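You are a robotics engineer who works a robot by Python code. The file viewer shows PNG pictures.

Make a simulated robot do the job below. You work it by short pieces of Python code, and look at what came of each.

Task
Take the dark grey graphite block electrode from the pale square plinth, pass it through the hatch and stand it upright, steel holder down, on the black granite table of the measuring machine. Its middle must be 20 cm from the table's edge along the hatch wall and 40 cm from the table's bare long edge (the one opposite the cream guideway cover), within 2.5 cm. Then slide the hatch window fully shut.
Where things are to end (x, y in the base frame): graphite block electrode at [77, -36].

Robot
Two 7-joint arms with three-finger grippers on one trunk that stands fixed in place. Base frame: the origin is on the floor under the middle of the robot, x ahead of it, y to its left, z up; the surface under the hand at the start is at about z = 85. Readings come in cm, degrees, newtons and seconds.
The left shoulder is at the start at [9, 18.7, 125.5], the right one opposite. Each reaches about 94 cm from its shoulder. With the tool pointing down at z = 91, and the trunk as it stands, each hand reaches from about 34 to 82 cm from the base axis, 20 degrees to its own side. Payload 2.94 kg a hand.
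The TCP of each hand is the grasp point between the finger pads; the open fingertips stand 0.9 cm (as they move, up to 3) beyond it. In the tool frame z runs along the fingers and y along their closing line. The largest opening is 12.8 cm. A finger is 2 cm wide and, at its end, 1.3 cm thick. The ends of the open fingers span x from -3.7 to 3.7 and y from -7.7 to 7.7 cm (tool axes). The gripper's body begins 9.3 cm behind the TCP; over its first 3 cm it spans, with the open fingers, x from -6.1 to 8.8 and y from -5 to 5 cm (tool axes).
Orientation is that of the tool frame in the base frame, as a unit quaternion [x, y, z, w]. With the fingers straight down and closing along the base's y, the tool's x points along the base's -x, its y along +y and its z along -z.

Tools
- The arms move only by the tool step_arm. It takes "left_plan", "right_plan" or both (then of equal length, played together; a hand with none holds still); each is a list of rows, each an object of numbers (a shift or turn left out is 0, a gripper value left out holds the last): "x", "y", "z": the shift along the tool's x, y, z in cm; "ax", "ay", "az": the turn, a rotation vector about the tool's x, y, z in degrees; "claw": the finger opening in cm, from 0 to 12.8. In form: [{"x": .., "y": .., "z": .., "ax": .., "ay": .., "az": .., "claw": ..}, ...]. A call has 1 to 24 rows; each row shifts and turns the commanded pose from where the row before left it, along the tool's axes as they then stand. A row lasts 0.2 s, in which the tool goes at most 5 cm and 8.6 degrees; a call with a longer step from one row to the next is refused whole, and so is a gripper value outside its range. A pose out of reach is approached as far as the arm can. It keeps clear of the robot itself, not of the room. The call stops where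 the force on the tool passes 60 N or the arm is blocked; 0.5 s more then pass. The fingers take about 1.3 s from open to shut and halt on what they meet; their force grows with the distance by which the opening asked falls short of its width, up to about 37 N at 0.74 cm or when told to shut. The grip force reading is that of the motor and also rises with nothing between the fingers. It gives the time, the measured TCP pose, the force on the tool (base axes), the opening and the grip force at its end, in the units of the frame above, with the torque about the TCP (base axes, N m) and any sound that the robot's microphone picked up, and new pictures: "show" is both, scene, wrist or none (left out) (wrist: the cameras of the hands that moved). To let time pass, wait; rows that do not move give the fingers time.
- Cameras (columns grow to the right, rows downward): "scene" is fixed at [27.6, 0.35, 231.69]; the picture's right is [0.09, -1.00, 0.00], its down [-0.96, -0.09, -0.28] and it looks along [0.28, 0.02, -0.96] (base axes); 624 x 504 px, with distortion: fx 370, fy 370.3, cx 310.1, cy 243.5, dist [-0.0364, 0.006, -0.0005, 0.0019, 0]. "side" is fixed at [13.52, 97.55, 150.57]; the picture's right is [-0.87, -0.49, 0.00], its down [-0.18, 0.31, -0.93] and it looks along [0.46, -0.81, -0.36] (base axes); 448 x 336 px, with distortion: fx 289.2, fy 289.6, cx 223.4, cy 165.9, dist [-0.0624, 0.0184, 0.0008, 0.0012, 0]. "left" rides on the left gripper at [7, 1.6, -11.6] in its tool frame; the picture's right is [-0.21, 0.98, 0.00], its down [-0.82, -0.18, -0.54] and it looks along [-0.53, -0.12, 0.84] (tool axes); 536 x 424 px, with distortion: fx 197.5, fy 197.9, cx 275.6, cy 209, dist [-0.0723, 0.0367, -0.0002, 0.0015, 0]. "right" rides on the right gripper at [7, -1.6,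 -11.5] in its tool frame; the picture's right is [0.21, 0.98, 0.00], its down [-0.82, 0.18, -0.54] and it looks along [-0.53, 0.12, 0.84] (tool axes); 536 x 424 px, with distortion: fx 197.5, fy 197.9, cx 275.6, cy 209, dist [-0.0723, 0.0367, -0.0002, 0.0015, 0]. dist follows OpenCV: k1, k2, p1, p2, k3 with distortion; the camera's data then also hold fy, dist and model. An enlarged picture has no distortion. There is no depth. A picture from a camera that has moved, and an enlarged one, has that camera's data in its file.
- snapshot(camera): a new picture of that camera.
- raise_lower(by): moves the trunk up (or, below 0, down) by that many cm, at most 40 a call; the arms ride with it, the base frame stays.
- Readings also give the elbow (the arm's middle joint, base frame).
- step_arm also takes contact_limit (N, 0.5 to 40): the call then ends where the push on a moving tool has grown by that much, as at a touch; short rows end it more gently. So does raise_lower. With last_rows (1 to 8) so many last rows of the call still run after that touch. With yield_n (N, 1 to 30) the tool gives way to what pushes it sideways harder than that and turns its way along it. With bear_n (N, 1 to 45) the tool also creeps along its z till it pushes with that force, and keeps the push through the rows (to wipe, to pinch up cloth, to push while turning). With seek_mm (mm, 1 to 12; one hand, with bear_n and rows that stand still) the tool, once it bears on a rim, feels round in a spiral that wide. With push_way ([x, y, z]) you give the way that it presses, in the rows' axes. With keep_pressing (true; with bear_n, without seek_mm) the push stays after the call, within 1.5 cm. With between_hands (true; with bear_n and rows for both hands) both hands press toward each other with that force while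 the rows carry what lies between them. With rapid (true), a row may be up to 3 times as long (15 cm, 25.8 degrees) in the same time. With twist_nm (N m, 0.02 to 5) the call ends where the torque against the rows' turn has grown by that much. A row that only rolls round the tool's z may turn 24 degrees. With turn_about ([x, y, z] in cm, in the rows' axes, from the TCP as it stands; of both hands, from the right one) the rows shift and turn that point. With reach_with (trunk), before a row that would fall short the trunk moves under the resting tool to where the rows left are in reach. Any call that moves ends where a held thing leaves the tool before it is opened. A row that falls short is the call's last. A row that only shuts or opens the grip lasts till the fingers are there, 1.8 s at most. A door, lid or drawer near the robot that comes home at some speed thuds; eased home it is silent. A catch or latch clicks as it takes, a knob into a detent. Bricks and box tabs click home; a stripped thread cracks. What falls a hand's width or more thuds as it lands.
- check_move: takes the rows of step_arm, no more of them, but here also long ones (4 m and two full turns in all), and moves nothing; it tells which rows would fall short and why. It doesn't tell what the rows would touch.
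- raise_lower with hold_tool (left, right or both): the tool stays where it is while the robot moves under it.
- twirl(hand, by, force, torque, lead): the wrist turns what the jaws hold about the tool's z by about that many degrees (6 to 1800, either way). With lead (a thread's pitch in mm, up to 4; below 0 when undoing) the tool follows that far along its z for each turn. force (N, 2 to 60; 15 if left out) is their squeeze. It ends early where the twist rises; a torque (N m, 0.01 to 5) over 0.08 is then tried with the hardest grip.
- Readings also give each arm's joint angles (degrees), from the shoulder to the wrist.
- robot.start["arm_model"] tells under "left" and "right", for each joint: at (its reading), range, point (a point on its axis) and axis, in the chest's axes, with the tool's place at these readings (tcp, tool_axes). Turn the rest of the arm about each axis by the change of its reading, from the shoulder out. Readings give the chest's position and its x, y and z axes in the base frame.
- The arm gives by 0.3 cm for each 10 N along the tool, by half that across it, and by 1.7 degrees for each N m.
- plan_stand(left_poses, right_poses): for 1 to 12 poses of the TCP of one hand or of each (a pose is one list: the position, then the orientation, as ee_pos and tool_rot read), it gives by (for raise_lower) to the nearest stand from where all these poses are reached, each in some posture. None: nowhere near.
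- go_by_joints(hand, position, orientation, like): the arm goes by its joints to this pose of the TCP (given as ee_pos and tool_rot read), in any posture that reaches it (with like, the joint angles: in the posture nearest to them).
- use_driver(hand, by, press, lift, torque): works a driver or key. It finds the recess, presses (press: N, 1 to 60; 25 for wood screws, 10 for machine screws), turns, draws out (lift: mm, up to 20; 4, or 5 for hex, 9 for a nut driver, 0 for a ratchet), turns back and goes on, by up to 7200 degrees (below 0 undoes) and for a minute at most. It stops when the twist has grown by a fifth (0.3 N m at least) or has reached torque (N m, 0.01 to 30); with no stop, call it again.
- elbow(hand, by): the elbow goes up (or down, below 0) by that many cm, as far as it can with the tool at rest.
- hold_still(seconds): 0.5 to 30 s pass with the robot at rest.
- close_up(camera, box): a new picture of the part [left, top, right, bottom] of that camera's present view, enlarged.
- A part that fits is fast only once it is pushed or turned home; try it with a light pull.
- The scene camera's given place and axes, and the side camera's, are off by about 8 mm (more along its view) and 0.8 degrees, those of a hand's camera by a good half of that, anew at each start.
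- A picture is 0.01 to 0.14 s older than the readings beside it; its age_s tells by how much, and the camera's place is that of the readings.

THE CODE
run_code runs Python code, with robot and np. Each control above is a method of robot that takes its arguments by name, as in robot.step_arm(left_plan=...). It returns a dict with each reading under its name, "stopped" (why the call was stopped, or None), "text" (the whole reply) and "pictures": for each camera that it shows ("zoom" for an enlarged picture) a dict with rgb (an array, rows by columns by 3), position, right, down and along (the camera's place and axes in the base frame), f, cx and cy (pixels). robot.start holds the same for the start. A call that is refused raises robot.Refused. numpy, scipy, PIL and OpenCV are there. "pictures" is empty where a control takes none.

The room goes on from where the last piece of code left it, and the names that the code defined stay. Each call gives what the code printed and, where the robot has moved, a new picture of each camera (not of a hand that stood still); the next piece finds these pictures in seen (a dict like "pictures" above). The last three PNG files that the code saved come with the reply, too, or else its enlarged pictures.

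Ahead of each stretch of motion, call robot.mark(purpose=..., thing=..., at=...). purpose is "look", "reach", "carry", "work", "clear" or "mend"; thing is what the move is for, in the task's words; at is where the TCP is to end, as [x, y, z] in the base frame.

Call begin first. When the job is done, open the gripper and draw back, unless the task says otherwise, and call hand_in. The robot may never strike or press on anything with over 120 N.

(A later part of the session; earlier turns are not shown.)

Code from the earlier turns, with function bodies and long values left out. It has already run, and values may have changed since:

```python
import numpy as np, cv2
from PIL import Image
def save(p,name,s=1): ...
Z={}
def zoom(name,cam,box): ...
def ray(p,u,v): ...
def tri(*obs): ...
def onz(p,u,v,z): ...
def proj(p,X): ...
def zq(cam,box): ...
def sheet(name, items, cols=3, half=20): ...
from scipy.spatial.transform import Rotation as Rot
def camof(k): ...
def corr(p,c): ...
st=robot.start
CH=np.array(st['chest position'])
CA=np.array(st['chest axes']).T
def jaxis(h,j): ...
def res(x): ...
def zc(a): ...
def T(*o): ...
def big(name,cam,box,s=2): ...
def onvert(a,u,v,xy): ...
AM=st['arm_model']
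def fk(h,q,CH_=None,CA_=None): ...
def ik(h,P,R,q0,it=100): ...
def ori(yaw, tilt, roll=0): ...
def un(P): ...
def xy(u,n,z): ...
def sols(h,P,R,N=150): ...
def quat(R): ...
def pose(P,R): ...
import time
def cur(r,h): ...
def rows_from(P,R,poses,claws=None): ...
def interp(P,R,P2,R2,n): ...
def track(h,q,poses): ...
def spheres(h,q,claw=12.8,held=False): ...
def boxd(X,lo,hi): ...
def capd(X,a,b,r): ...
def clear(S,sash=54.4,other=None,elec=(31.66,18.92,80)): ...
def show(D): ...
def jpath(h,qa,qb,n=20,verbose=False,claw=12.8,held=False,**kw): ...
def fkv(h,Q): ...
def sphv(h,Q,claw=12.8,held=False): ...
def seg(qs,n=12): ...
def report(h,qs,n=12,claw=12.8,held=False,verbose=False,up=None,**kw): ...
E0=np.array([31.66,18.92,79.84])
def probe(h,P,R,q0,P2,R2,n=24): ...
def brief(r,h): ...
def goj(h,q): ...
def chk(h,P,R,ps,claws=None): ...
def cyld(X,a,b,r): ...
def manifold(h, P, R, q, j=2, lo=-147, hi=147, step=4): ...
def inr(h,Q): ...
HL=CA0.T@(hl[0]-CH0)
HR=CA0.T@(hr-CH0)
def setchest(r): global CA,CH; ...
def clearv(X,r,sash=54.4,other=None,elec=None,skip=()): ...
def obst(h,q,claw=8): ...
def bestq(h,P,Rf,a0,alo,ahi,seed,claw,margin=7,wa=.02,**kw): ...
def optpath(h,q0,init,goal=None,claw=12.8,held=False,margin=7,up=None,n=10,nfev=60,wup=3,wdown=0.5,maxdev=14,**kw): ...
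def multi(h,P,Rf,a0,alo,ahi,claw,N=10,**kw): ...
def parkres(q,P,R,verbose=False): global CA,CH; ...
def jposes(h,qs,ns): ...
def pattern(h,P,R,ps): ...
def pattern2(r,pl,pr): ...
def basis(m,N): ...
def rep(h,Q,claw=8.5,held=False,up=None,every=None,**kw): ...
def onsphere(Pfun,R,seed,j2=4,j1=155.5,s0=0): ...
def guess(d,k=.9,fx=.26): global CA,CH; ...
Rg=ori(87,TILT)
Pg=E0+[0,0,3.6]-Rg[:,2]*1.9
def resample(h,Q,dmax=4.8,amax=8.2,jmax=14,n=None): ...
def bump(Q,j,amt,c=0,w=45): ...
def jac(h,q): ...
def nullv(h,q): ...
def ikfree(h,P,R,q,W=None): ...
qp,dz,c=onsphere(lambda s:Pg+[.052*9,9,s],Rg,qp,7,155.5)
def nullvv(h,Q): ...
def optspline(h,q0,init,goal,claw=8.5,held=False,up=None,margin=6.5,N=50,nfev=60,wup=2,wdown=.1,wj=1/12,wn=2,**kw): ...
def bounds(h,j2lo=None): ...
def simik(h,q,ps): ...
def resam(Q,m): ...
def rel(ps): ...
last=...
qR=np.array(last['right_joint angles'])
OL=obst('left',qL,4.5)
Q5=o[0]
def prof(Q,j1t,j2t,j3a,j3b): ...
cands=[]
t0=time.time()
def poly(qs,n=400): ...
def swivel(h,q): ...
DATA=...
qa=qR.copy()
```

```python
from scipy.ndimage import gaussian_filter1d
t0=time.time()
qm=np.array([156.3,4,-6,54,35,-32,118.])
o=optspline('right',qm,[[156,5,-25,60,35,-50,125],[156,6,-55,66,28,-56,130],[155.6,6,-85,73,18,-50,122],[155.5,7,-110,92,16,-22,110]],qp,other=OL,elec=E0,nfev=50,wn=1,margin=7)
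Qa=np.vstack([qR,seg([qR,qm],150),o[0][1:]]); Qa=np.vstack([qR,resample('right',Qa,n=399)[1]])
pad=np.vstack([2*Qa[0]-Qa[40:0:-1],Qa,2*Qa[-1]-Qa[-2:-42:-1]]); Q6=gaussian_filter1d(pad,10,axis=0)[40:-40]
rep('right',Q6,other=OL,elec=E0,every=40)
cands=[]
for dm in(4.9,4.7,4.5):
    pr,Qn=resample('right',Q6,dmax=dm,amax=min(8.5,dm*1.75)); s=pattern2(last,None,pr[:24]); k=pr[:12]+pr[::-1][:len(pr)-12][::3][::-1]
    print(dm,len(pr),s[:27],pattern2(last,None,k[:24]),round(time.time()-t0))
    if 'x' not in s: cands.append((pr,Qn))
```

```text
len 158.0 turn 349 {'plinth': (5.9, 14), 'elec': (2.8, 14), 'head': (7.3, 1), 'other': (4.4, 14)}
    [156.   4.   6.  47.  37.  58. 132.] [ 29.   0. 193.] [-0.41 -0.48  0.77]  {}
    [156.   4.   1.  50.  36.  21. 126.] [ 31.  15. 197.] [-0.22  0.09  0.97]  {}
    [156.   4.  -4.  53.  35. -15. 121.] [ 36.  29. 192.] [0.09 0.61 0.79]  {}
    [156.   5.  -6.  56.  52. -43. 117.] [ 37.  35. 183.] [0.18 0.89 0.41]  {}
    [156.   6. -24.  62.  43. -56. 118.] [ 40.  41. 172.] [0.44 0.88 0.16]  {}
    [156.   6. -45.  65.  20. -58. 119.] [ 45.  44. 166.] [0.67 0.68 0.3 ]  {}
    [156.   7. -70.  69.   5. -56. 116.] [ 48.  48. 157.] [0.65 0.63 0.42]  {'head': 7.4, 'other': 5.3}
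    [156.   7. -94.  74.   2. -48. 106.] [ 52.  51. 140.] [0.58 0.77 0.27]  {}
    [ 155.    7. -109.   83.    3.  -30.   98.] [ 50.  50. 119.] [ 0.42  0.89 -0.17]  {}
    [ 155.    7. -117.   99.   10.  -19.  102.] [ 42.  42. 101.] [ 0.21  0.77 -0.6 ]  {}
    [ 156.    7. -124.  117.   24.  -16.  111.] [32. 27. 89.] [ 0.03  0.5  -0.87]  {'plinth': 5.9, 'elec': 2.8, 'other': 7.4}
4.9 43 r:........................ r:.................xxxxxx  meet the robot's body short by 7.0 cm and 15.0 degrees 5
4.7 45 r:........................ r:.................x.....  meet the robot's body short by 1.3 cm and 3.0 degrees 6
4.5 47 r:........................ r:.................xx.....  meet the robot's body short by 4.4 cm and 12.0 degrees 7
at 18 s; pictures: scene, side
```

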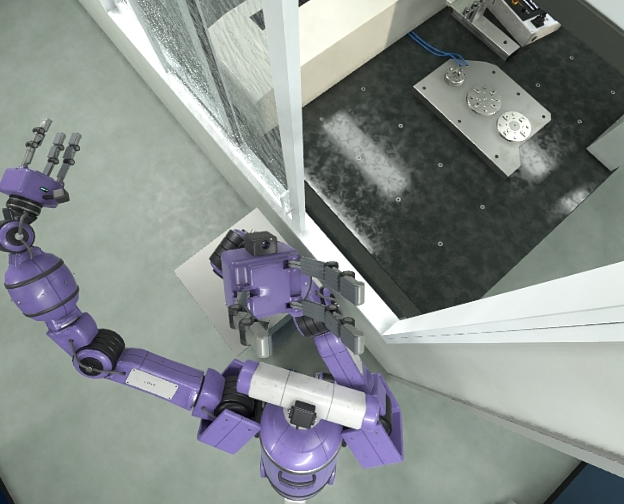

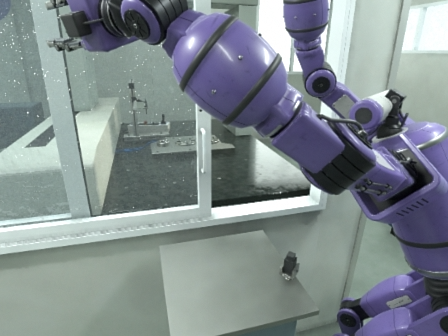

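```python
Q7=bump(Q6,5,-14,-72,26); rep('right',Q7,other=OL,elec=E0)
for dm in(4.7,4.9,4.5):
    pr,Qn=resample('right',Q7,dmax=dm,amax=min(8.5,dm*1.75)); s=pattern2(last,None,pr[:24]); print(dm,len(pr),s)
    if 'x' not in s: break
assert 'x' not in s
robot.mark(purpose='reach',thing='graphite block electrode',at=[round(float(v),1) for v in Pg])
r=robot.step_arm(right_plan=rows_from(*cur(last,'right'),pr[:24])); last=r; setchest(r); brief(r,'right'); print(Qn[23],pr[23][0])
```

```text
len 159.0 turn 360 {'plinth': (5.9, 14), 'elec': (2.7, 14), 'head': (7.3, 1), 'other': (4.2, 14)}
4.7 46 r:........................
t 22.9 stopped stopped in row 21 (right hand): the arm was blocked (arm near the robot's body); the commanded pose is now the measured one
  ee_pos [42.37, 42.49, 169.46]
  tool_rot [0.094, 0.634, 0.676, 0.364]
  contact_force [-0.1, -0.7, -0.2]
  ft_torque [0.0, 0.04, 0.0]
  width 8.57
  finger_force 0.0
  joint angles [156.0, 6.5, -32.6, 62.6, 33.6, -58.2, 118.9]
  elbow [34.22, -0.71, 142.8]
  chest [5.4, -0.17, 120.26] {"right joints allow a turn about the tool's z of": [0.0, 0.0], 'stops so far': 7, 'stopped in row 21 (right hand)': "the arm was blocked (arm near the robot's body); the commanded pose is now the measured one"}
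[155.64   6.6  -55.45  66.51  12.14 -66.8  118.7 ] [ 48.48  42.74 162.32]
at 23 s; pictures: scene, right, side
```

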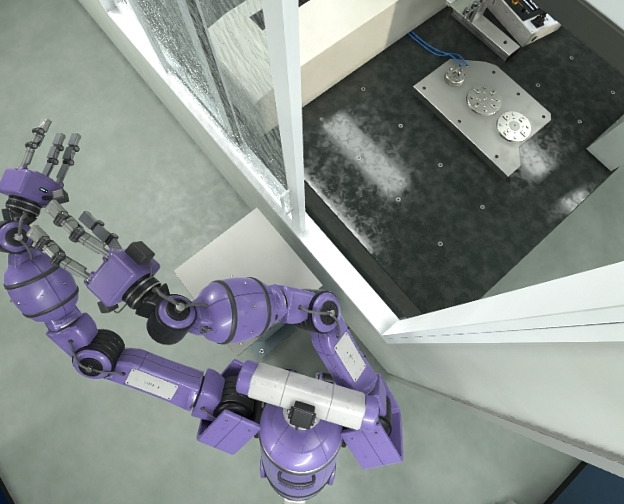

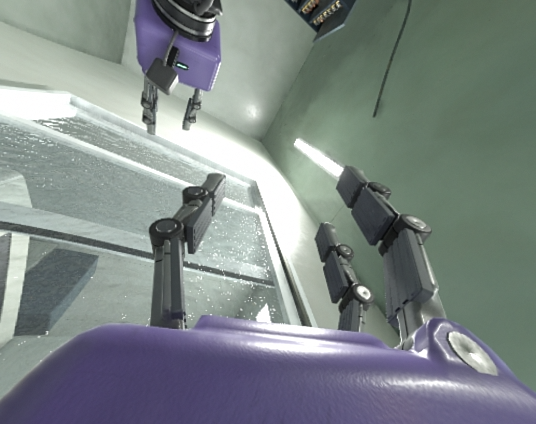

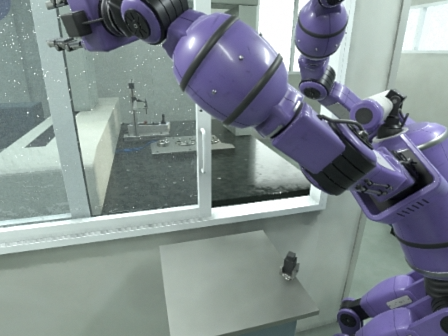

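```python
qR=np.array(last['right_joint angles'])
def rate3(j3,sg):
    # degrees per row of the upper-arm roll: slow while an edge turns toward the head
    ph=(sg*j3)%90
    return np.where((ph>3)&(ph<52),2.0,4.5)
def resample2(h,Q,dmax=4.7,amax=8.2,jmax=12,scale=1.):
    P,R,_=fkv(h,Q); a=np.degrees(np.linalg.norm((Rot.from_matrix(R[:-1]).inv()*Rot.from_matrix(R[1:])).as_rotvec(),axis=1)); dQ=np.diff(Q,axis=0)
    r3=gaussian_filter1d(rate3(Q[1:,2],np.sign(dQ[:,2])),4)
    s=np.r_[0,np.cumsum(np.maximum.reduce([np.linalg.norm(np.diff(P,axis=0),axis=1)/dmax,a/amax,np.abs(dQ).max(1)/jmax,np.abs(dQ[:,2])/r3]))]/scale
    n=int(np.ceil(s[-1])); Qn=np.stack([np.interp(np.linspace(0,s[-1],n+1)[1:],s,Q[:,j]) for j in range(7)],1)
    Ps,Rs,_=fkv(h,Qn); return list(zip(Ps,Rs)),Qn
def bounds(h,j2lo=None):
    rg=np.array(AM[h]['range'],float); lo=rg[:,0]+12; hi=rg[:,1]-12; lo[3]=45; hi[3]=140; lo[2]=-142; hi[2]=142; lo[5]=-104; hi[5]=100
    lo[0],hi[0]=154.9,155.8; lo[1],hi[1]=2,6.5
    return lo,hi
qp,dz,c=onsphere(lambda s:Pg+[.052*10,10,s],Rg,qp,6,155.0); print(qp,dz)
k=int(np.argmax(Q7[:,2]<qR[2])); ini=Q7[np.linspace(k,399,6).astype(int)[1:-1]]
o=optspline('right',qR,ini,qp,other=OL,elec=E0,nfev=50,wn=1,margin=7); Q8=o[0]; rep('right',Q8,other=OL,elec=E0,every=50)
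for sc in(1,.96,.92,.88):
    pr,Qn=resample2('right',Q8,scale=sc); s=pattern2(last,None,pr[:24]); print(sc,len(pr),s)
    if 'x' not in s: break
assert 'x' not in s and clearv(*sphv('right',Q8,8.5)[:2],other=OL)['other'].min()>4
print(Qn[:,2].round(0))
robot.mark(purpose='reach',thing='graphite block electrode',at=[round(float(v),1) for v in Pg])
r=robot.step_arm(right_plan=rows_from(*cur(last,'right'),pr[:24])); last=r; setchest(r); brief(r,'right'); print(Qn[23],pr[23][0])
```

```text
[ 155.      6.   -122.83  114.77   28.13  -15.23  107.43] 3.7981988143482437
len 99.0 turn 202 {'plinth': (5.8, 14), 'elec': (3.4, 12), 'head': (7.4, 1), 'other': (4.3, 14)}
    [156.   6. -33.  63.  34. -58. 119.] [ 42.  42. 169.] [0.59 0.79 0.18]  {}
    [156.   6. -50.  65.   8. -59. 120.] [ 46.  43. 167.] [0.69 0.58 0.44]  {}
    [155.   6. -72.  69.  -2. -58. 115.] [ 47.  47. 158.] [0.62 0.6  0.51]  {'head': 7.4, 'other': 5.6}
    [155.   6. -90.  72.  -4. -54. 109.] [ 51.  50. 146.] [0.59 0.69 0.42]  {'other': 6.0}
    [ 155.    6. -101.   75.   -2.  -49.  103.] [ 53.  51. 136.] [0.57 0.78 0.26]  {}
    [ 155.    6. -107.   79.    1.  -41.   99.] [ 53.  51. 126.] [0.53 0.85 0.04]  {}
    [ 155.    6. -111.   86.    6.  -32.   97.] [ 49.  49. 115.] [ 0.42  0.87 -0.24]  {}
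    [ 155.    6. -116.   98.   14.  -23.   99.] [ 42.  43. 102.] [ 0.25  0.78 -0.57]  {}
    [ 155.    6. -123.  115.   28.  -15.  107.] [32. 28. 89.] [ 0.03  0.5  -0.87]  {'plinth': 5.8, 'elec': 3.4, 'other': 7.0}
1 37 r:........................
[ -35.  -37.  -38.  -40.  -42.  -44.  -46.  -48.  -50.  -54.  -58.  -62.
  -67.  -71.  -75.  -80.  -84.  -89.  -93.  -95.  -97.  -99. -101. -103.
 -105. -107. -109. -110. -112. -113. -114. -116. -117. -118. -120. -121.
 -123.]
t 23.8 stopped stopped in row 3 (right hand): the arm was blocked (arm near the robot's body); the commanded pose is now the measured one
  ee_pos [43.15, 42.22, 169.69]
  tool_rot [0.09, 0.62, 0.667, 0.402]
  contact_force [-0.2, 0.6, -0.8]
  ft_torque [0.0, 0.01, -0.01]
  width 8.57
  finger_force 0.1
  joint angles [156.0, 6.6, -34.2, 62.8, 29.7, -58.2, 119.1]
  elbow [34.41, -0.54, 142.47]
  chest [5.37, 0.01, 120.24] {"right joints allow a turn about the tool's z of": [0.0, 0.0], 'stops so far': 8, 'stopped in row 3 (right hand)': "the arm was blocked (arm near the robot's body); the commanded pose is now the measured one"}
[ 155.27    6.48 -102.93   75.97   -1.54  -46.33  101.77] [ 53.51  50.63 132.94]
at 24 s; pictures: scene, right, side
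```

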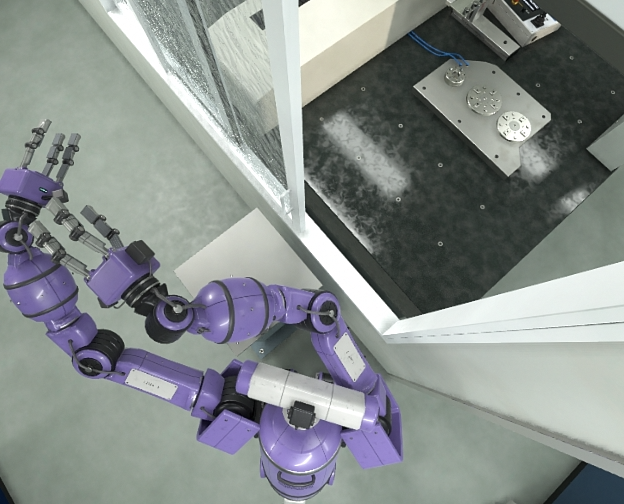

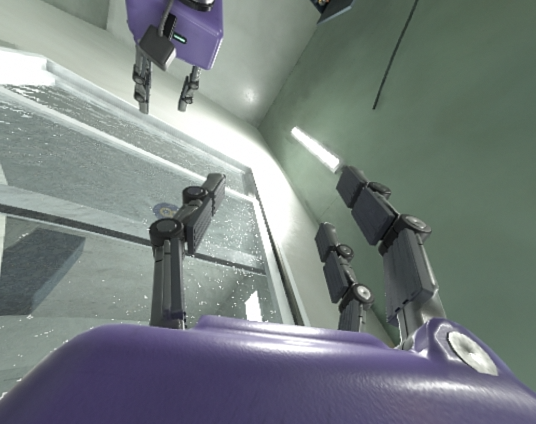

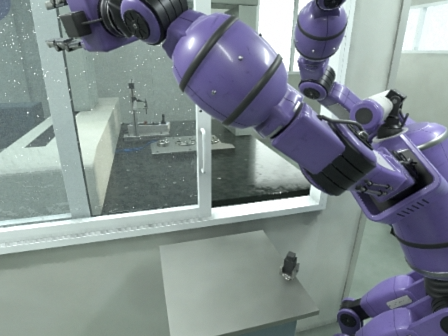

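```python
qR=np.array(last['right_joint angles']); P,R=cur(last,'right'); P0,R0,_=fkv('right',qR); print(P-P0[0],nullv('right',qR))
def hlift(Q,cols=(4,5,6)):
    # change the wrist joints as little as needed for the path to be the arm's own least-motion path
    out=[Q[0].copy()]; m=np.zeros(7); m[list(cols)]=1
    for d in np.diff(Q,axis=0):
        n=nullvv('right',(out[-1]+d/2)[None])[0]; w=n*m; out.append(out[-1]+d-w*(n@d)/(n@w))
    return np.array(out)
def asposes(Q): Ps,Rs,_=fkv('right',Q); return list(zip(Ps,Rs))
t0=time.time()
for dj in([0,0,-1],[0,0,1],[0,1,0],[0,-1,0],[1,0,0],[-1,0,0]):
    o=[]
    for amt in ((2,4,6,10,15,25) if dj[2] else (.5,1,1.5,2,3,5)):
        b=qR.copy(); b[:3]+=np.array(dj)*amt; Q=hlift(np.linspace(qR,b,20))
        o.append((amt,pattern2(last,None,rel(asposes(Q[-1:])))[2:3]))
    print(dj,o,round(time.time()-t0))
for dj1,dj2 in((0,0),(-1,0),(0,-4),(-1,-4)):
    a=qR+[dj1,dj2,0,0,0,0,0]; b=a+[0,0,-27,0,0,0,0]
    Q=hlift(np.vstack([qR,seg([qR,a],6),seg([a,b],18)])); print(dj1,dj2,pattern2(last,None,rel(asposes(Q[1:]))))
big('sh_scene','scene',[310,340,390,420],2)
```

```text
[ 0.03 -0.09  0.02] [ 0.22  0.33 -0.65  0.01  0.43  0.21  0.44]
[0, 0, -1] [(2, '.'), (4, '.'), (6, '.'), (10, '.'), (15, '.'), (25, '.')] 1
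[0, 0, 1] [(2, '.'), (4, '.'), (6, '.'), (10, '.'), (15, '.'), (25, '.')] 2
[0, 1, 0] [(0.5, '.'), (1, '.'), (1.5, '.'), (2, '.'), (3, '.'), (5, '.')] 3
[0, -1, 0] [(0.5, '.'), (1, '.'), (1.5, '.'), (2, '.'), (3, '.'), (5, '.')] 3
[1, 0, 0] [(0.5, '.'), (1, '.'), (1.5, '.'), (2, '.'), (3, '.'), (5, 'x')] 4
[-1, 0, 0] [(0.5, '.'), (1, '.'), (1.5, '.'), (2, '.'), (3, 'x'), (5, 'x')] 5
0 0 r:........................
-1 0 r:........................
0 -4 r:........................
-1 -4 r:........................
at 24 s; pictures: scene, side, sh_scene.png
```

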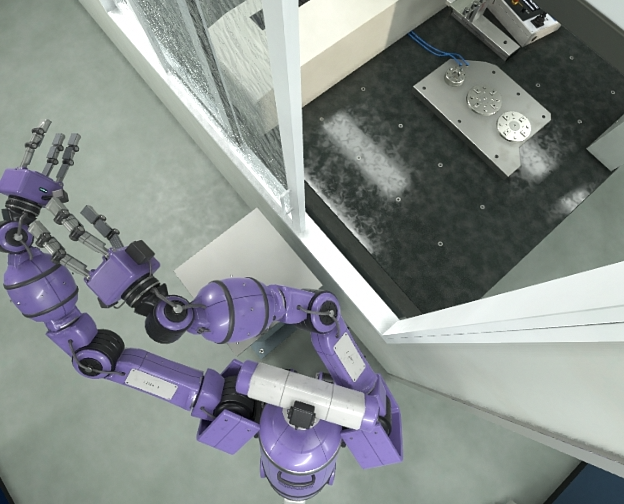

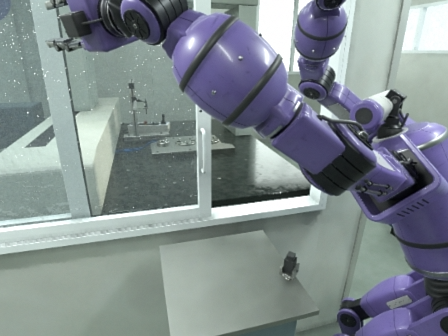

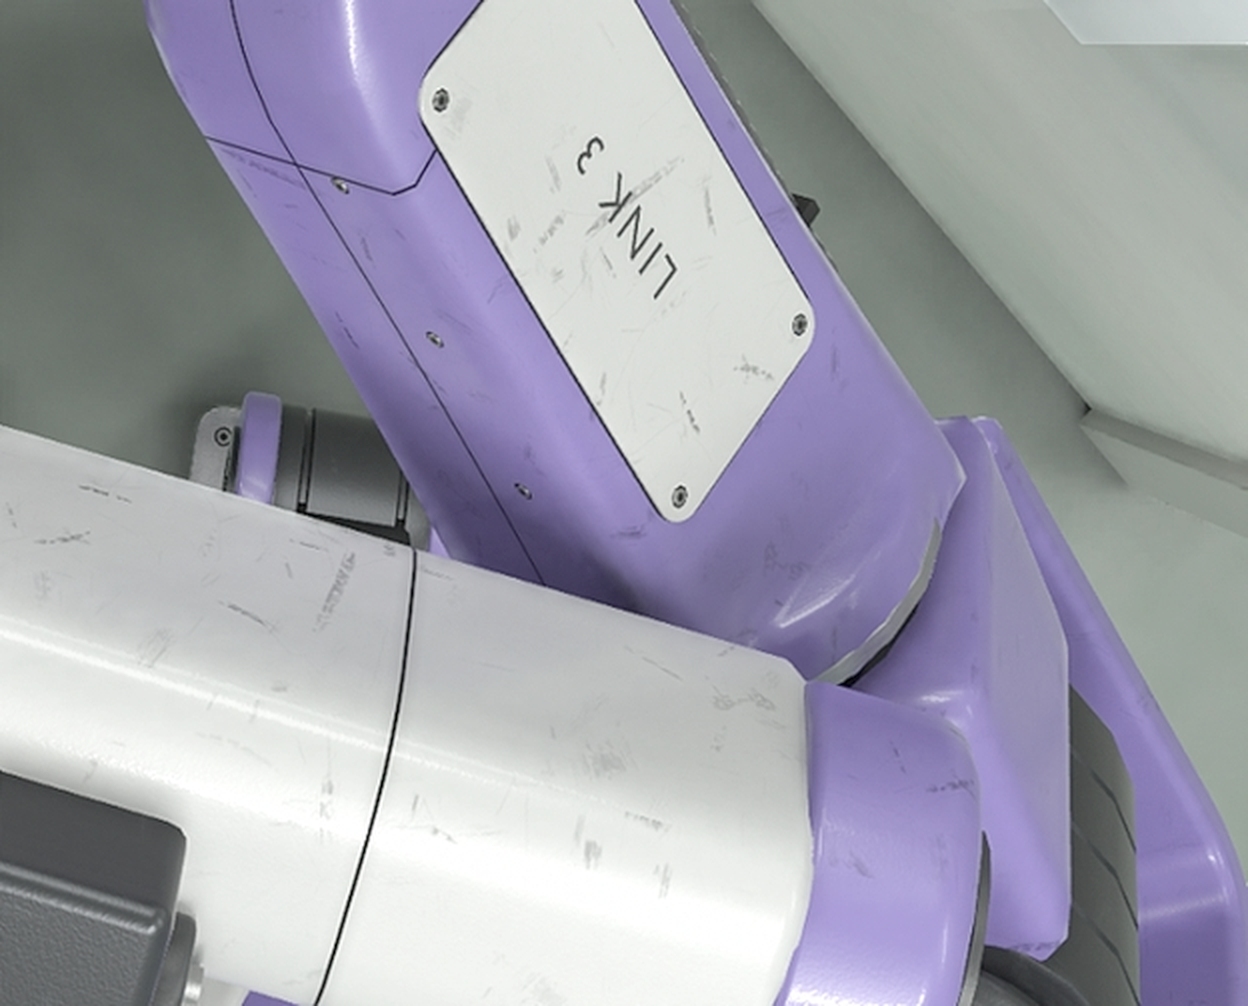

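```python
def smooth(Q,sig=8,n=400):
    Q=np.vstack([Q[0],resample('right',Q,n=n-1)[1]]); pad=np.vstack([2*Q[0]-Q[40:0:-1],Q,2*Q[-1]-Q[-2:-42:-1]]); return gaussian_filter1d(pad,sig,axis=0)[40:-40]
a=hlift(np.linspace(qR,qR+[-1,-4.3,0,3,0,-3,0],40)); print(a[-1])
def bounds(h,j2lo=None):
    rg=np.array(AM[h]['range'],float); lo=rg[:,0]+12; hi=rg[:,1]-12; lo[3]=45; hi[3]=140; lo[2]=-142; hi[2]=142; lo[5]=-104; hi[5]=100
    lo[0],hi[0]=154.6,155.0; lo[1],hi[1]=1.5,3
    return lo,hi
qp,dz,c=onsphere(lambda s:Pg+[.052*13,13,s],Rg,qp,3.5,154.7); print(qp,dz)
o=optspline('right',a[-1],o[2][1:-1],qp,other=OL,elec=E0,nfev=50,wn=1,margin=7); Q8=o[0]; rep('right',Q8,other=OL,elec=E0,every=50)
for sc in(1,.96,.92,.88):
    p2,Qn=resample2('right',Q8,scale=sc); Qn=np.vstack([a[[8,16,24,32,39]],Qn]); pr=asposes(Qn); s=pattern2(last,None,pr[:24]); print(sc,len(pr),s)
    if 'x' not in s: break
assert 'x' not in s and clearv(*sphv('right',Q8,8.5)[:2],other=OL)['other'].min()>3.5
print(Qn[:,2].round(0))
robot.mark(purpose='reach',thing='graphite block electrode',at=[round(float(v),1) for v in Pg])
r=robot.step_arm(right_plan=rows_from(*cur(last,'right'),pr[:24])); last=r; setchest(r); brief(r,'right'); print(Qn[23],pr[23][0])
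```

```text
[155.     2.3  -34.2   65.8   32.01 -59.99 121.47]
[ 154.7     3.5  -121.29  109.7    39.18  -13.5    97.68] 3.7570145072060823
Traceback (most recent call last):
  File "code90", line 10, in <module>
    o=optspline('right',a[-1],o[2][1:-1],qp,other=OL,elec=E0,nfev=50,wn=1,margin=7); Q8=o[0]; rep('right',Q8,other=OL,elec=E0,every=50)
  File "code76", line 15, in optspline
    lo,hi=bounds(h); init=np.clip(np.array(init,float),lo+.01,hi-.01); m=len(init)
                          ~~~~~~~^^^^^^^^^^^^^^^^^^^^^^^^^^^^^^^^^^^^
ValueError: operands could not be broadcast together with shapes (0,) (7,) (7,)
at 24 s; pictures: none, as the robot has not moved
```

```python
o8=optspline('right',a[-1],resam(Q8,4),qp,other=OL,elec=E0,nfev=50,wn=1,margin=7); Q8=o8[0]; rep('right',Q8,other=OL,elec=E0,every=50)
for sc in(1,.96,.92,.88):
    p2,Qn=resample2('right',Q8,scale=sc); Qn=np.vstack([a[[8,16,24,32,39]],Qn]); pr=asposes(Qn); s=pattern2(last,None,pr[:24]); print(sc,len(pr),s)
    if 'x' not in s: break
assert 'x' not in s and clearv(*sphv('right',Q8,8.5)[:2],other=OL)['other'].min()>3.5
print(Qn[:,2].round(0))
robot.mark(purpose='reach',thing='graphite block electrode',at=[round(float(v),1) for v in Pg])
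r=robot.step_arm(right_plan=rows_from(*cur(last,'right'),pr[:24])); last=r; setchest(r); brief(r,'right'); print(Qn[23],pr[23][0])
```

```text
len 105.0 turn 243 {'plinth': (5.8, 14), 'elec': (2.7, 12), 'head': (8.9, 1), 'other': (6.5, 6)}
    [155.   2. -34.  66.  32. -60. 121.] [ 38.  47. 165.] [0.55 0.82 0.13]  {}
    [155.   3. -48.  59.  23. -75. 122.] [ 52.  42. 158.] [0.89 0.45 0.05]  {'other': 7.0}
    [155.   3. -70.  59.   9. -83. 116.] [ 57.  38. 155.] [0.93 0.13 0.34]  {}
    [155.   3. -89.  64.  -2. -80. 107.] [ 57.  41. 150.] [0.77 0.24 0.59]  {'other': 7.3}
    [ 155.    3. -100.   73.   -4.  -67.   98.] [ 54.  48. 139.] [0.66 0.58 0.47]  {}
    [ 155.    3. -107.   82.    2.  -51.   92.] [ 50.  51. 123.] [0.56 0.82 0.07]  {}
    [ 155.    3. -113.   90.   13.  -35.   89.] [ 47.  48. 109.] [ 0.44  0.83 -0.35]  {}
    [ 155.    3. -118.   97.   27.  -22.   91.] [42. 41. 97.] [ 0.27  0.7  -0.66]  {}
    [ 155.    4. -121.  110.   39.  -14.   98.] [32. 31. 89.] [ 0.03  0.5  -0.87]  {'plinth': 5.8, 'elec': 2.7, 'other': 6.5}
1 40 r:........................
[ -34.  -34.  -34.  -34.  -34.  -36.  -38.  -40.  -42.  -44.  -46.  -48.
  -50.  -54.  -58.  -63.  -67.  -72.  -76.  -81.  -85.  -89.  -93.  -95.
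  -97.  -99. -101. -103. -105. -107. -108. -110. -112. -113. -115. -117.
 -118. -120. -121. -121.]
t 27.6 stopped stopped in row 17 (right hand): the arm was blocked (arm near the robot's body); the commanded pose is now the measured one
  ee_pos [55.7, 39.23, 155.92]
  tool_rot [0.179, 0.617, 0.391, 0.66]
  contact_force [0.2, -0.5, 0.1]
  ft_torque [0.03, 0.04, 0.02]
  width 8.57
  finger_force 0.1
  joint angles [155.5, 3.6, -60.4, 58.4, 17.1, -80.0, 120.8]
  elbow [34.34, 1.85, 140.23]
  chest [5.33, -0.0, 120.25] {"right joints allow a turn about the tool's z of": [0.0, -10.0], 'stops so far': 9, 'stopped in row 17 (right hand)': "the arm was blocked (arm near the robot's body); the commanded pose is now the measured one"}
[154.63   3.   -95.25  68.08  -3.66 -74.73 102.74] [ 55.44  44.54 145.6 ]
at 28 s; pictures: scene, right, side
```

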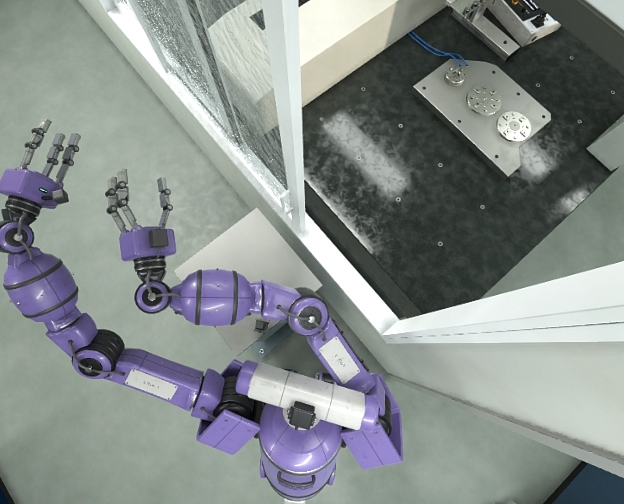

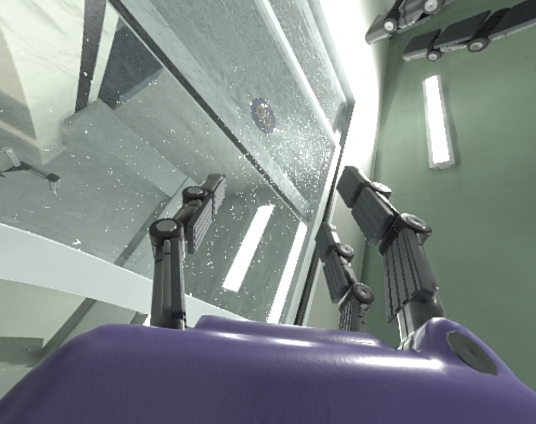

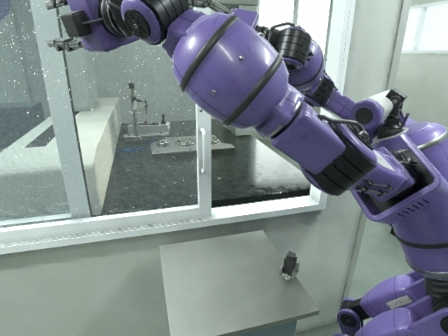

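```python
def extras(r): return {k:v for k,v in r.items() if k not in st and k!='pictures' and 'stopped in' not in k}
def line(r): print('t',r['t'],r['right_ee_pos'],r['right_joint angles'],'F',r['right_contact_force'],'w',r['right_width'],'| stop:',r['stopped'] and r['stopped'][:70],extras(r))
def run(ps,claws=None,**kw):
    global last
    r=robot.step_arm(right_plan=rows_from(*cur(last,'right'),ps,claws),**kw); last=r; setchest(r); line(r); return r
def leaned(r): return any('leant' in k for k in r)
def stretch(Q,j3to,scales=(1,.94,.88,.8),**kw):
    q=np.array(last['right_joint angles']); P,R=cur(last,'right'); Ps,Rs,_=fkv('right',Q)
    i=int(np.argmin(np.linalg.norm(Ps-P,axis=1)+np.abs(Rs-R).sum((1,2))*10)); sg=np.sign(Q[-1,2]-Q[0,2])
    k=int(np.argmax(sg*(Q[:,2]-j3to)>=0)) or len(Q)-1
    for sc in scales:
        ps,Qn=resample2('right',Q[i:k+1],scale=sc,dmax=4.4,amax=7.6); s=pattern2(last,None,ps[:24])
        if 'x' not in s: return run(ps[:24],**kw)
    print('check fails',s); return None
rate3=lambda j3,sg: np.full(len(j3),2.2)
robot.mark(purpose='reach',thing='graphite block electrode',at=[round(float(v),1) for v in Pg])
for j3to in(-77,-93,-106,-116):
    r=stretch(Q8,j3to)
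    if r is None or r['stopped'] or leaned(r) or r['right_joint angles'][0]<153.8: break
```

```text
t 28.6 [56.38, 38.87, 155.71] [155.5, 3.2, -62.2, 57.6, 15.4, -80.8, 119.4] F [-0.1, 0.4, -0.2] w 8.57 | stop: stopped in row 3 (right hand): the arm was blocked (arm near the robot {"right joints allow a turn about the tool's z of": [0.0, -10.0], 'stops so far': 10}
at 29 s; pictures: scene, right, side
```

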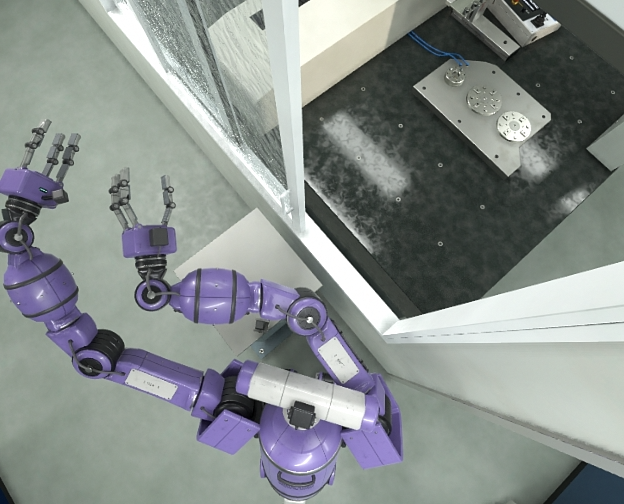

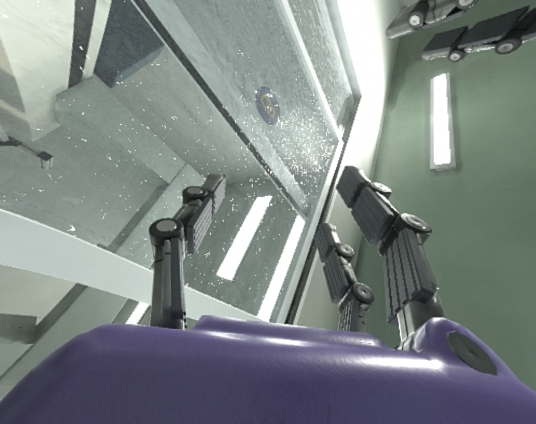

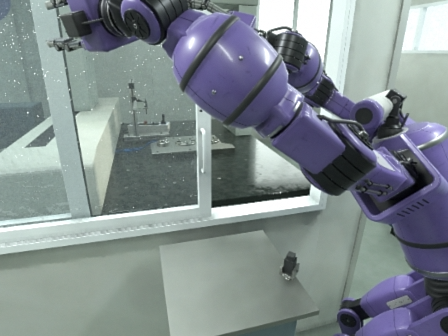

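```python
big('sh4_side','side',[345,79,425,139],3)
A=Z['sh3_side']['rgb']; B=Z['sh4_side']['rgb']
Image.fromarray(np.hstack([A[40:960,560:1160],B[40:960,560:1160]])).save('cmp.png')
big('sh4_scene','scene',[225,350,385,450],2)
for a in('sh4_scene','sh4_side'): print(a,proj(zc(a),CH+CA@HL),proj(zc(a),CH+CA@HR))
```

```text
sh4_scene [107.74 289.42] [1189.28  604.13]
sh4_side [280.14 637.62] [737.82 306.68]
at 29 s; pictures: sh4_side.png, cmp.png, sh4_scene.png
```

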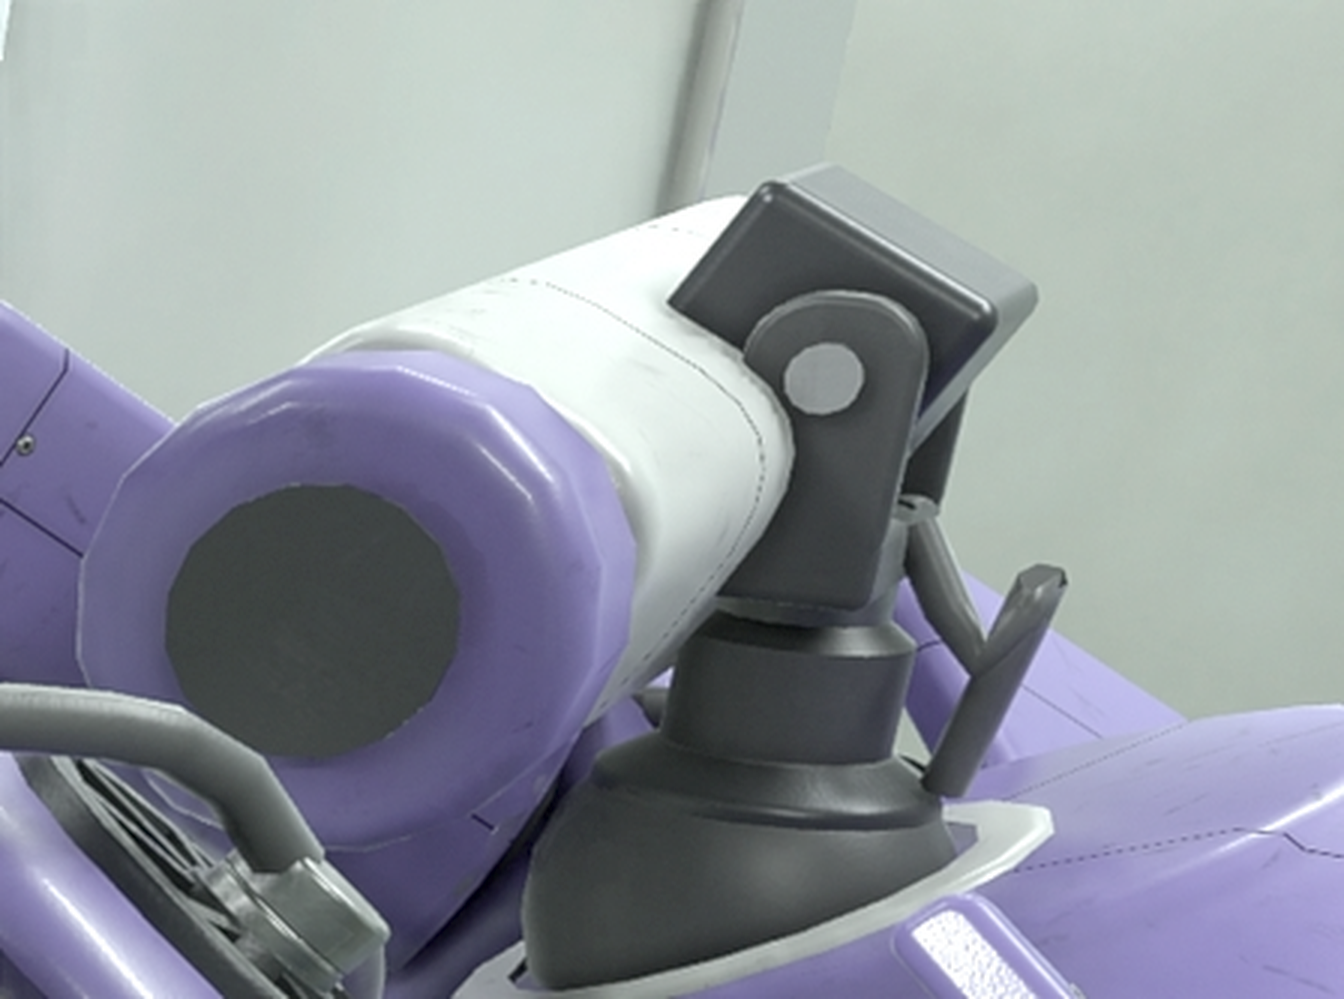

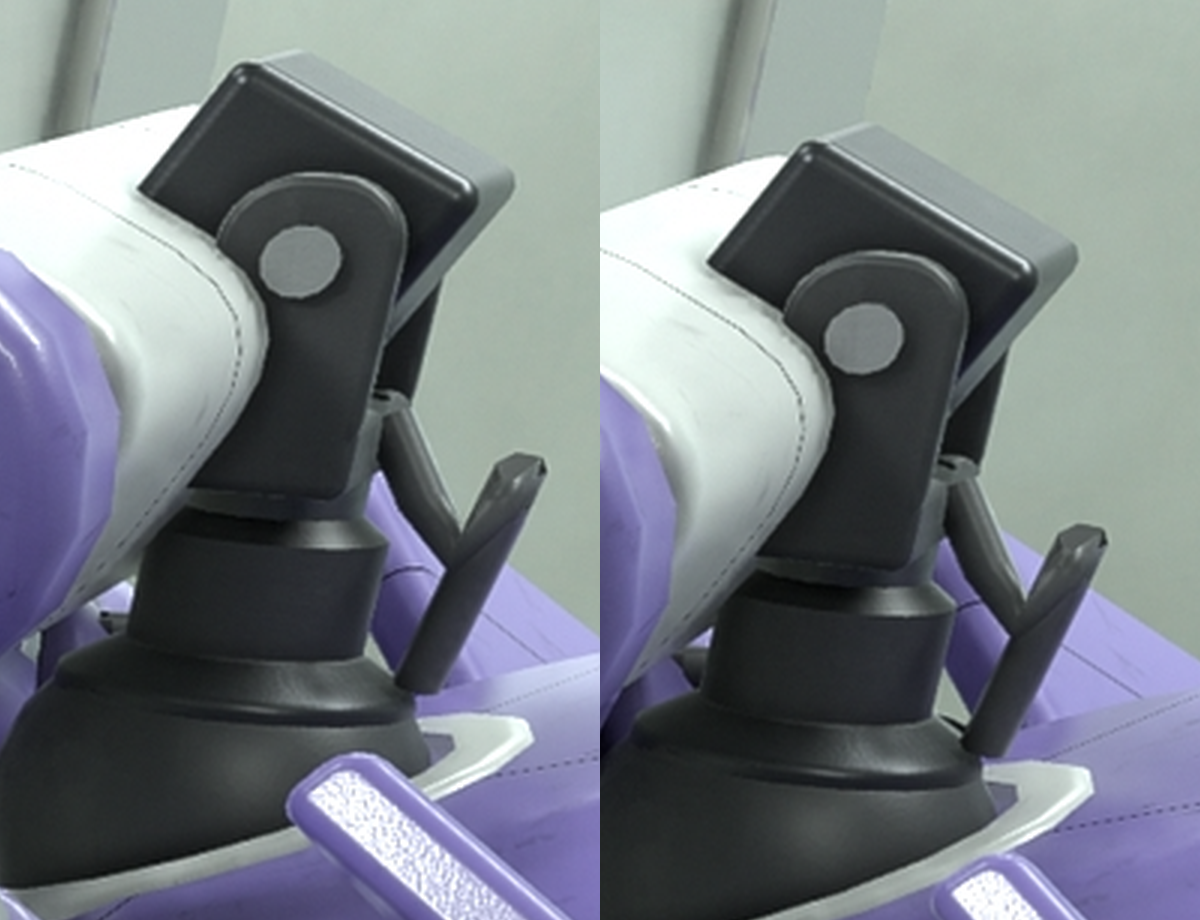

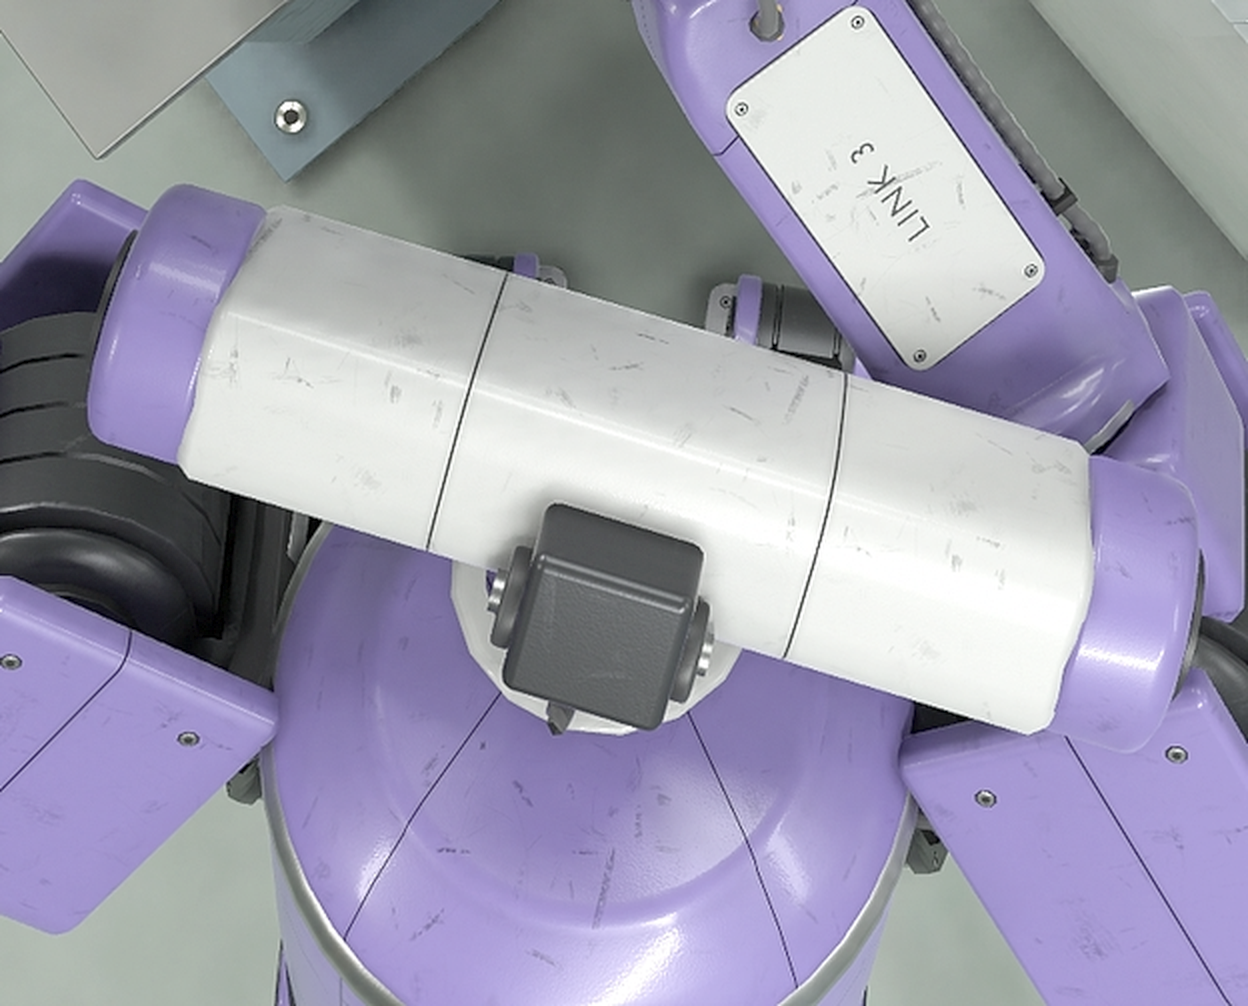

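```python
def level(q): return q[0]+.1*q[1]-2.3*np.cos(np.radians(q[2]))
def relposes(Q):
    P,R=cur(last,'right'); P0,R0,_=fkv('right',np.array(last['right_joint angles']))
    return [(P+p-P0[0],r_@R0[0].T@R) for p,r_ in asposes(Q)]
def short(dq,n=None,rate=3.6,go=True,held=False,minclear=4):
    q=np.array(last['right_joint angles']); Q=hlift(np.linspace(q,q+np.array(dq,float),60))
    X,r_,P_,R_=sphv('right',Q,8.5,held); D=clearv(X,r_,other=OL,skip=('head','lintel','torso')); c=min(v.min() for v in D.values())
    n=n or max(len(resample('right',Q,dmax=4.7,amax=8.2)[0]),int(np.ceil(abs(dq[2])/rate)))
    print('plan',Q[-1].round(1),P_[-1].round(1),'clear',round(c,1),'level',round(level(q),2),round(level(Q[-1]),2))
    assert c>minclear
    for k in(n,n+1,n+2):
        ps=relposes(resample('right',Q,n=k)[1]); s=pattern2(last,None,ps)
        if 'x' not in s: return run(ps) if go else s
    print('check fails',s)
r=short([-1.0,-1.0,-13,2,0,4,-3])
```

```text
plan [154.5   2.2 -75.2  59.6   7.9 -77.8 111.3] [ 57.   41.2 152.4] clear 6.8 level 154.75 154.13
t 29.2 [56.4, 38.9, 155.69] [155.5, 3.2, -62.1, 57.6, 15.4, -80.8, 119.3] F [0.0, -0.4, -0.8] w 8.57 | stop: stopped in row 1 (right hand): the arm was blocked (arm near the robot {"right joints allow a turn about the tool's z of": [0.0, -10.0], 'stops so far': 11}
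at 29 s; pictures: scene, side
```

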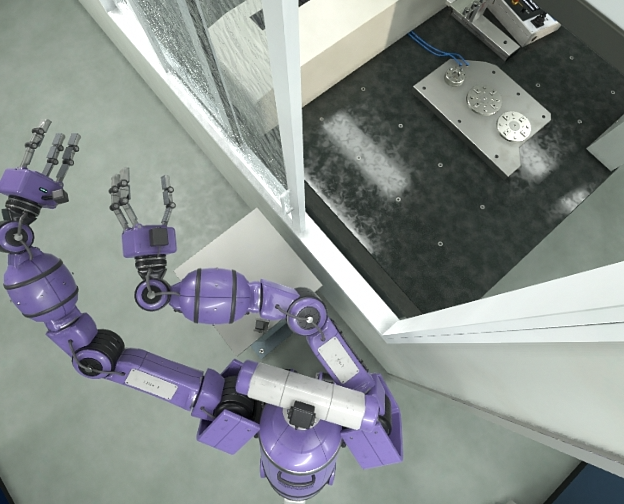

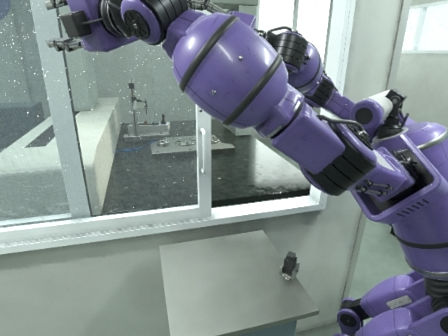

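```python
import time
from PIL import Image
for c in ('scene','side','right'):
    r=robot.snapshot(camera=c)
    im=Image.fromarray(r['pictures'][c]['rgb']); im=im.resize((im.width*2,im.height*2),Image.LANCZOS); im.save(f'/tmp/now_{c}.png')
print(robot.start['arm_model'])
print({k:v for k,v in robot.start.items() if k not in('pictures','arm_model','text')})
```

```text
{'left': {'at': [152.46, 60.84, -85.74, 72.24, -57.33, 115.16, -129.9], 'range': [[154.6, 170], [-23.0, 147.0], [-147.0, 147.0], [2.0, 144.0], [-164.0, 164.0], [-115.0, 115.0], [-172.0, 172.0]], 'point': [[2.0, 12.56, 0.0], [3.0, 18.65, 3.89], [6.65, 23.79, 12.81], [15.97, 33.01, 34.88], [20.41, 27.78, 43.73], [28.23, 11.91, 58.19], [30.59, 11.91, 53.21]], 'axis': [[0.0, -0.9553, -0.2955], [-0.8867, -0.1367, 0.4418], [-0.3346, -0.4699, -0.8169], [0.9079, 0.0716, -0.413], [-0.3425, 0.6946, -0.6326], [0.6934, 0.6413, 0.3286], [-0.4281, -0.0001, 0.9037]], 'slides': [False, False, False, False, False, False, False], 'tcp': [38.42, 11.91, 36.68], 'tool_axes': [[-0.9037, 0.0002, -0.4281], [0.0001, 1.0, 0.0002], [0.4281, 0.0001, -0.9037]]}, 'right': {'at': [156.21, 0.56, 91.58, 88.51, 56.17, 115.16, 114.02], 'range': [[154.6, 170], [-23.0, 147.0], [-147.0, 147.0], [2.0, 144.0], [-164.0, 164.0], [-115.0, 115.0], [-172.0, 172.0]], 'point': [[2.0, -12.56, 0.0], [2.87, -18.64, 3.94], [7.09, -12.83, 12.17], [17.38, -1.89, 32.99], [20.2, -9.05, 41.13], [23.64, -27.94, 53.51], [25.99, -27.94, 48.54]], 'axis': [[0.0, -0.9553, 0.2955], [0.915, -0.1192, -0.3854], [0.3865, 0.5324, 0.7531], [0.9115, -0.096, -0.3999], [0.1506, -0.8269, 0.5418], [0.8254, 0.4068, 0.3915], [0.4285, 0.0002, -0.9036]], 'slides': [False, False, False, False, False, False, False], 'tcp': [33.83, -27.94, 32.0], 'tool_axes': [[-0.9036, 0.0003, -0.4285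], [0.0001, 1.0, 0.0003], [0.4285, 0.0002, -0.9036]]}}
{'stopped': None, 't': 0.0, 'left_ee_pos': [55.01, 11.85, 139.9], 'left_tool_rot': [0.0, 1.0, 0.001, 0.0], 'left_contact_force': [0.7, -0.8, -0.1], 'left_ft_torque': [0.03, -0.01, 0.0], 'left_width': 12.79, 'left_finger_force': 0.1, 'left_joint angles': [152.5, 60.8, -85.7, 72.2, -57.3, 115.2, -129.9], 'left_elbow': [34.1, 33.25, 147.95], 'right_ee_pos': [49.03, -28.02, 137.73], 'right_tool_rot': [0.0, 1.0, 0.0, 0.0], 'right_contact_force': [0.1, -0.6, 0.0], 'right_ft_torque': [-0.02, 0.03, -0.01], 'right_width': 12.82, 'right_finger_force': 0.1, 'right_joint angles': [156.2, 0.6, 91.6, 88.5, 56.2, 115.2, 114.0], 'right_elbow': [34.35, -1.88, 145.66], 'trunk travel left (down, up)': [-44.0, 10.7], 'chest position': [4.54, -0.06, 123.25], 'chest axes': [[0.9038, -0.0002, -0.4279], [0.0002, 1.0, 0.0], [0.4279, -0.0001, 0.9038]]}
at 29 s; pictures: now_scene.png, now_side.png, now_right.png
```

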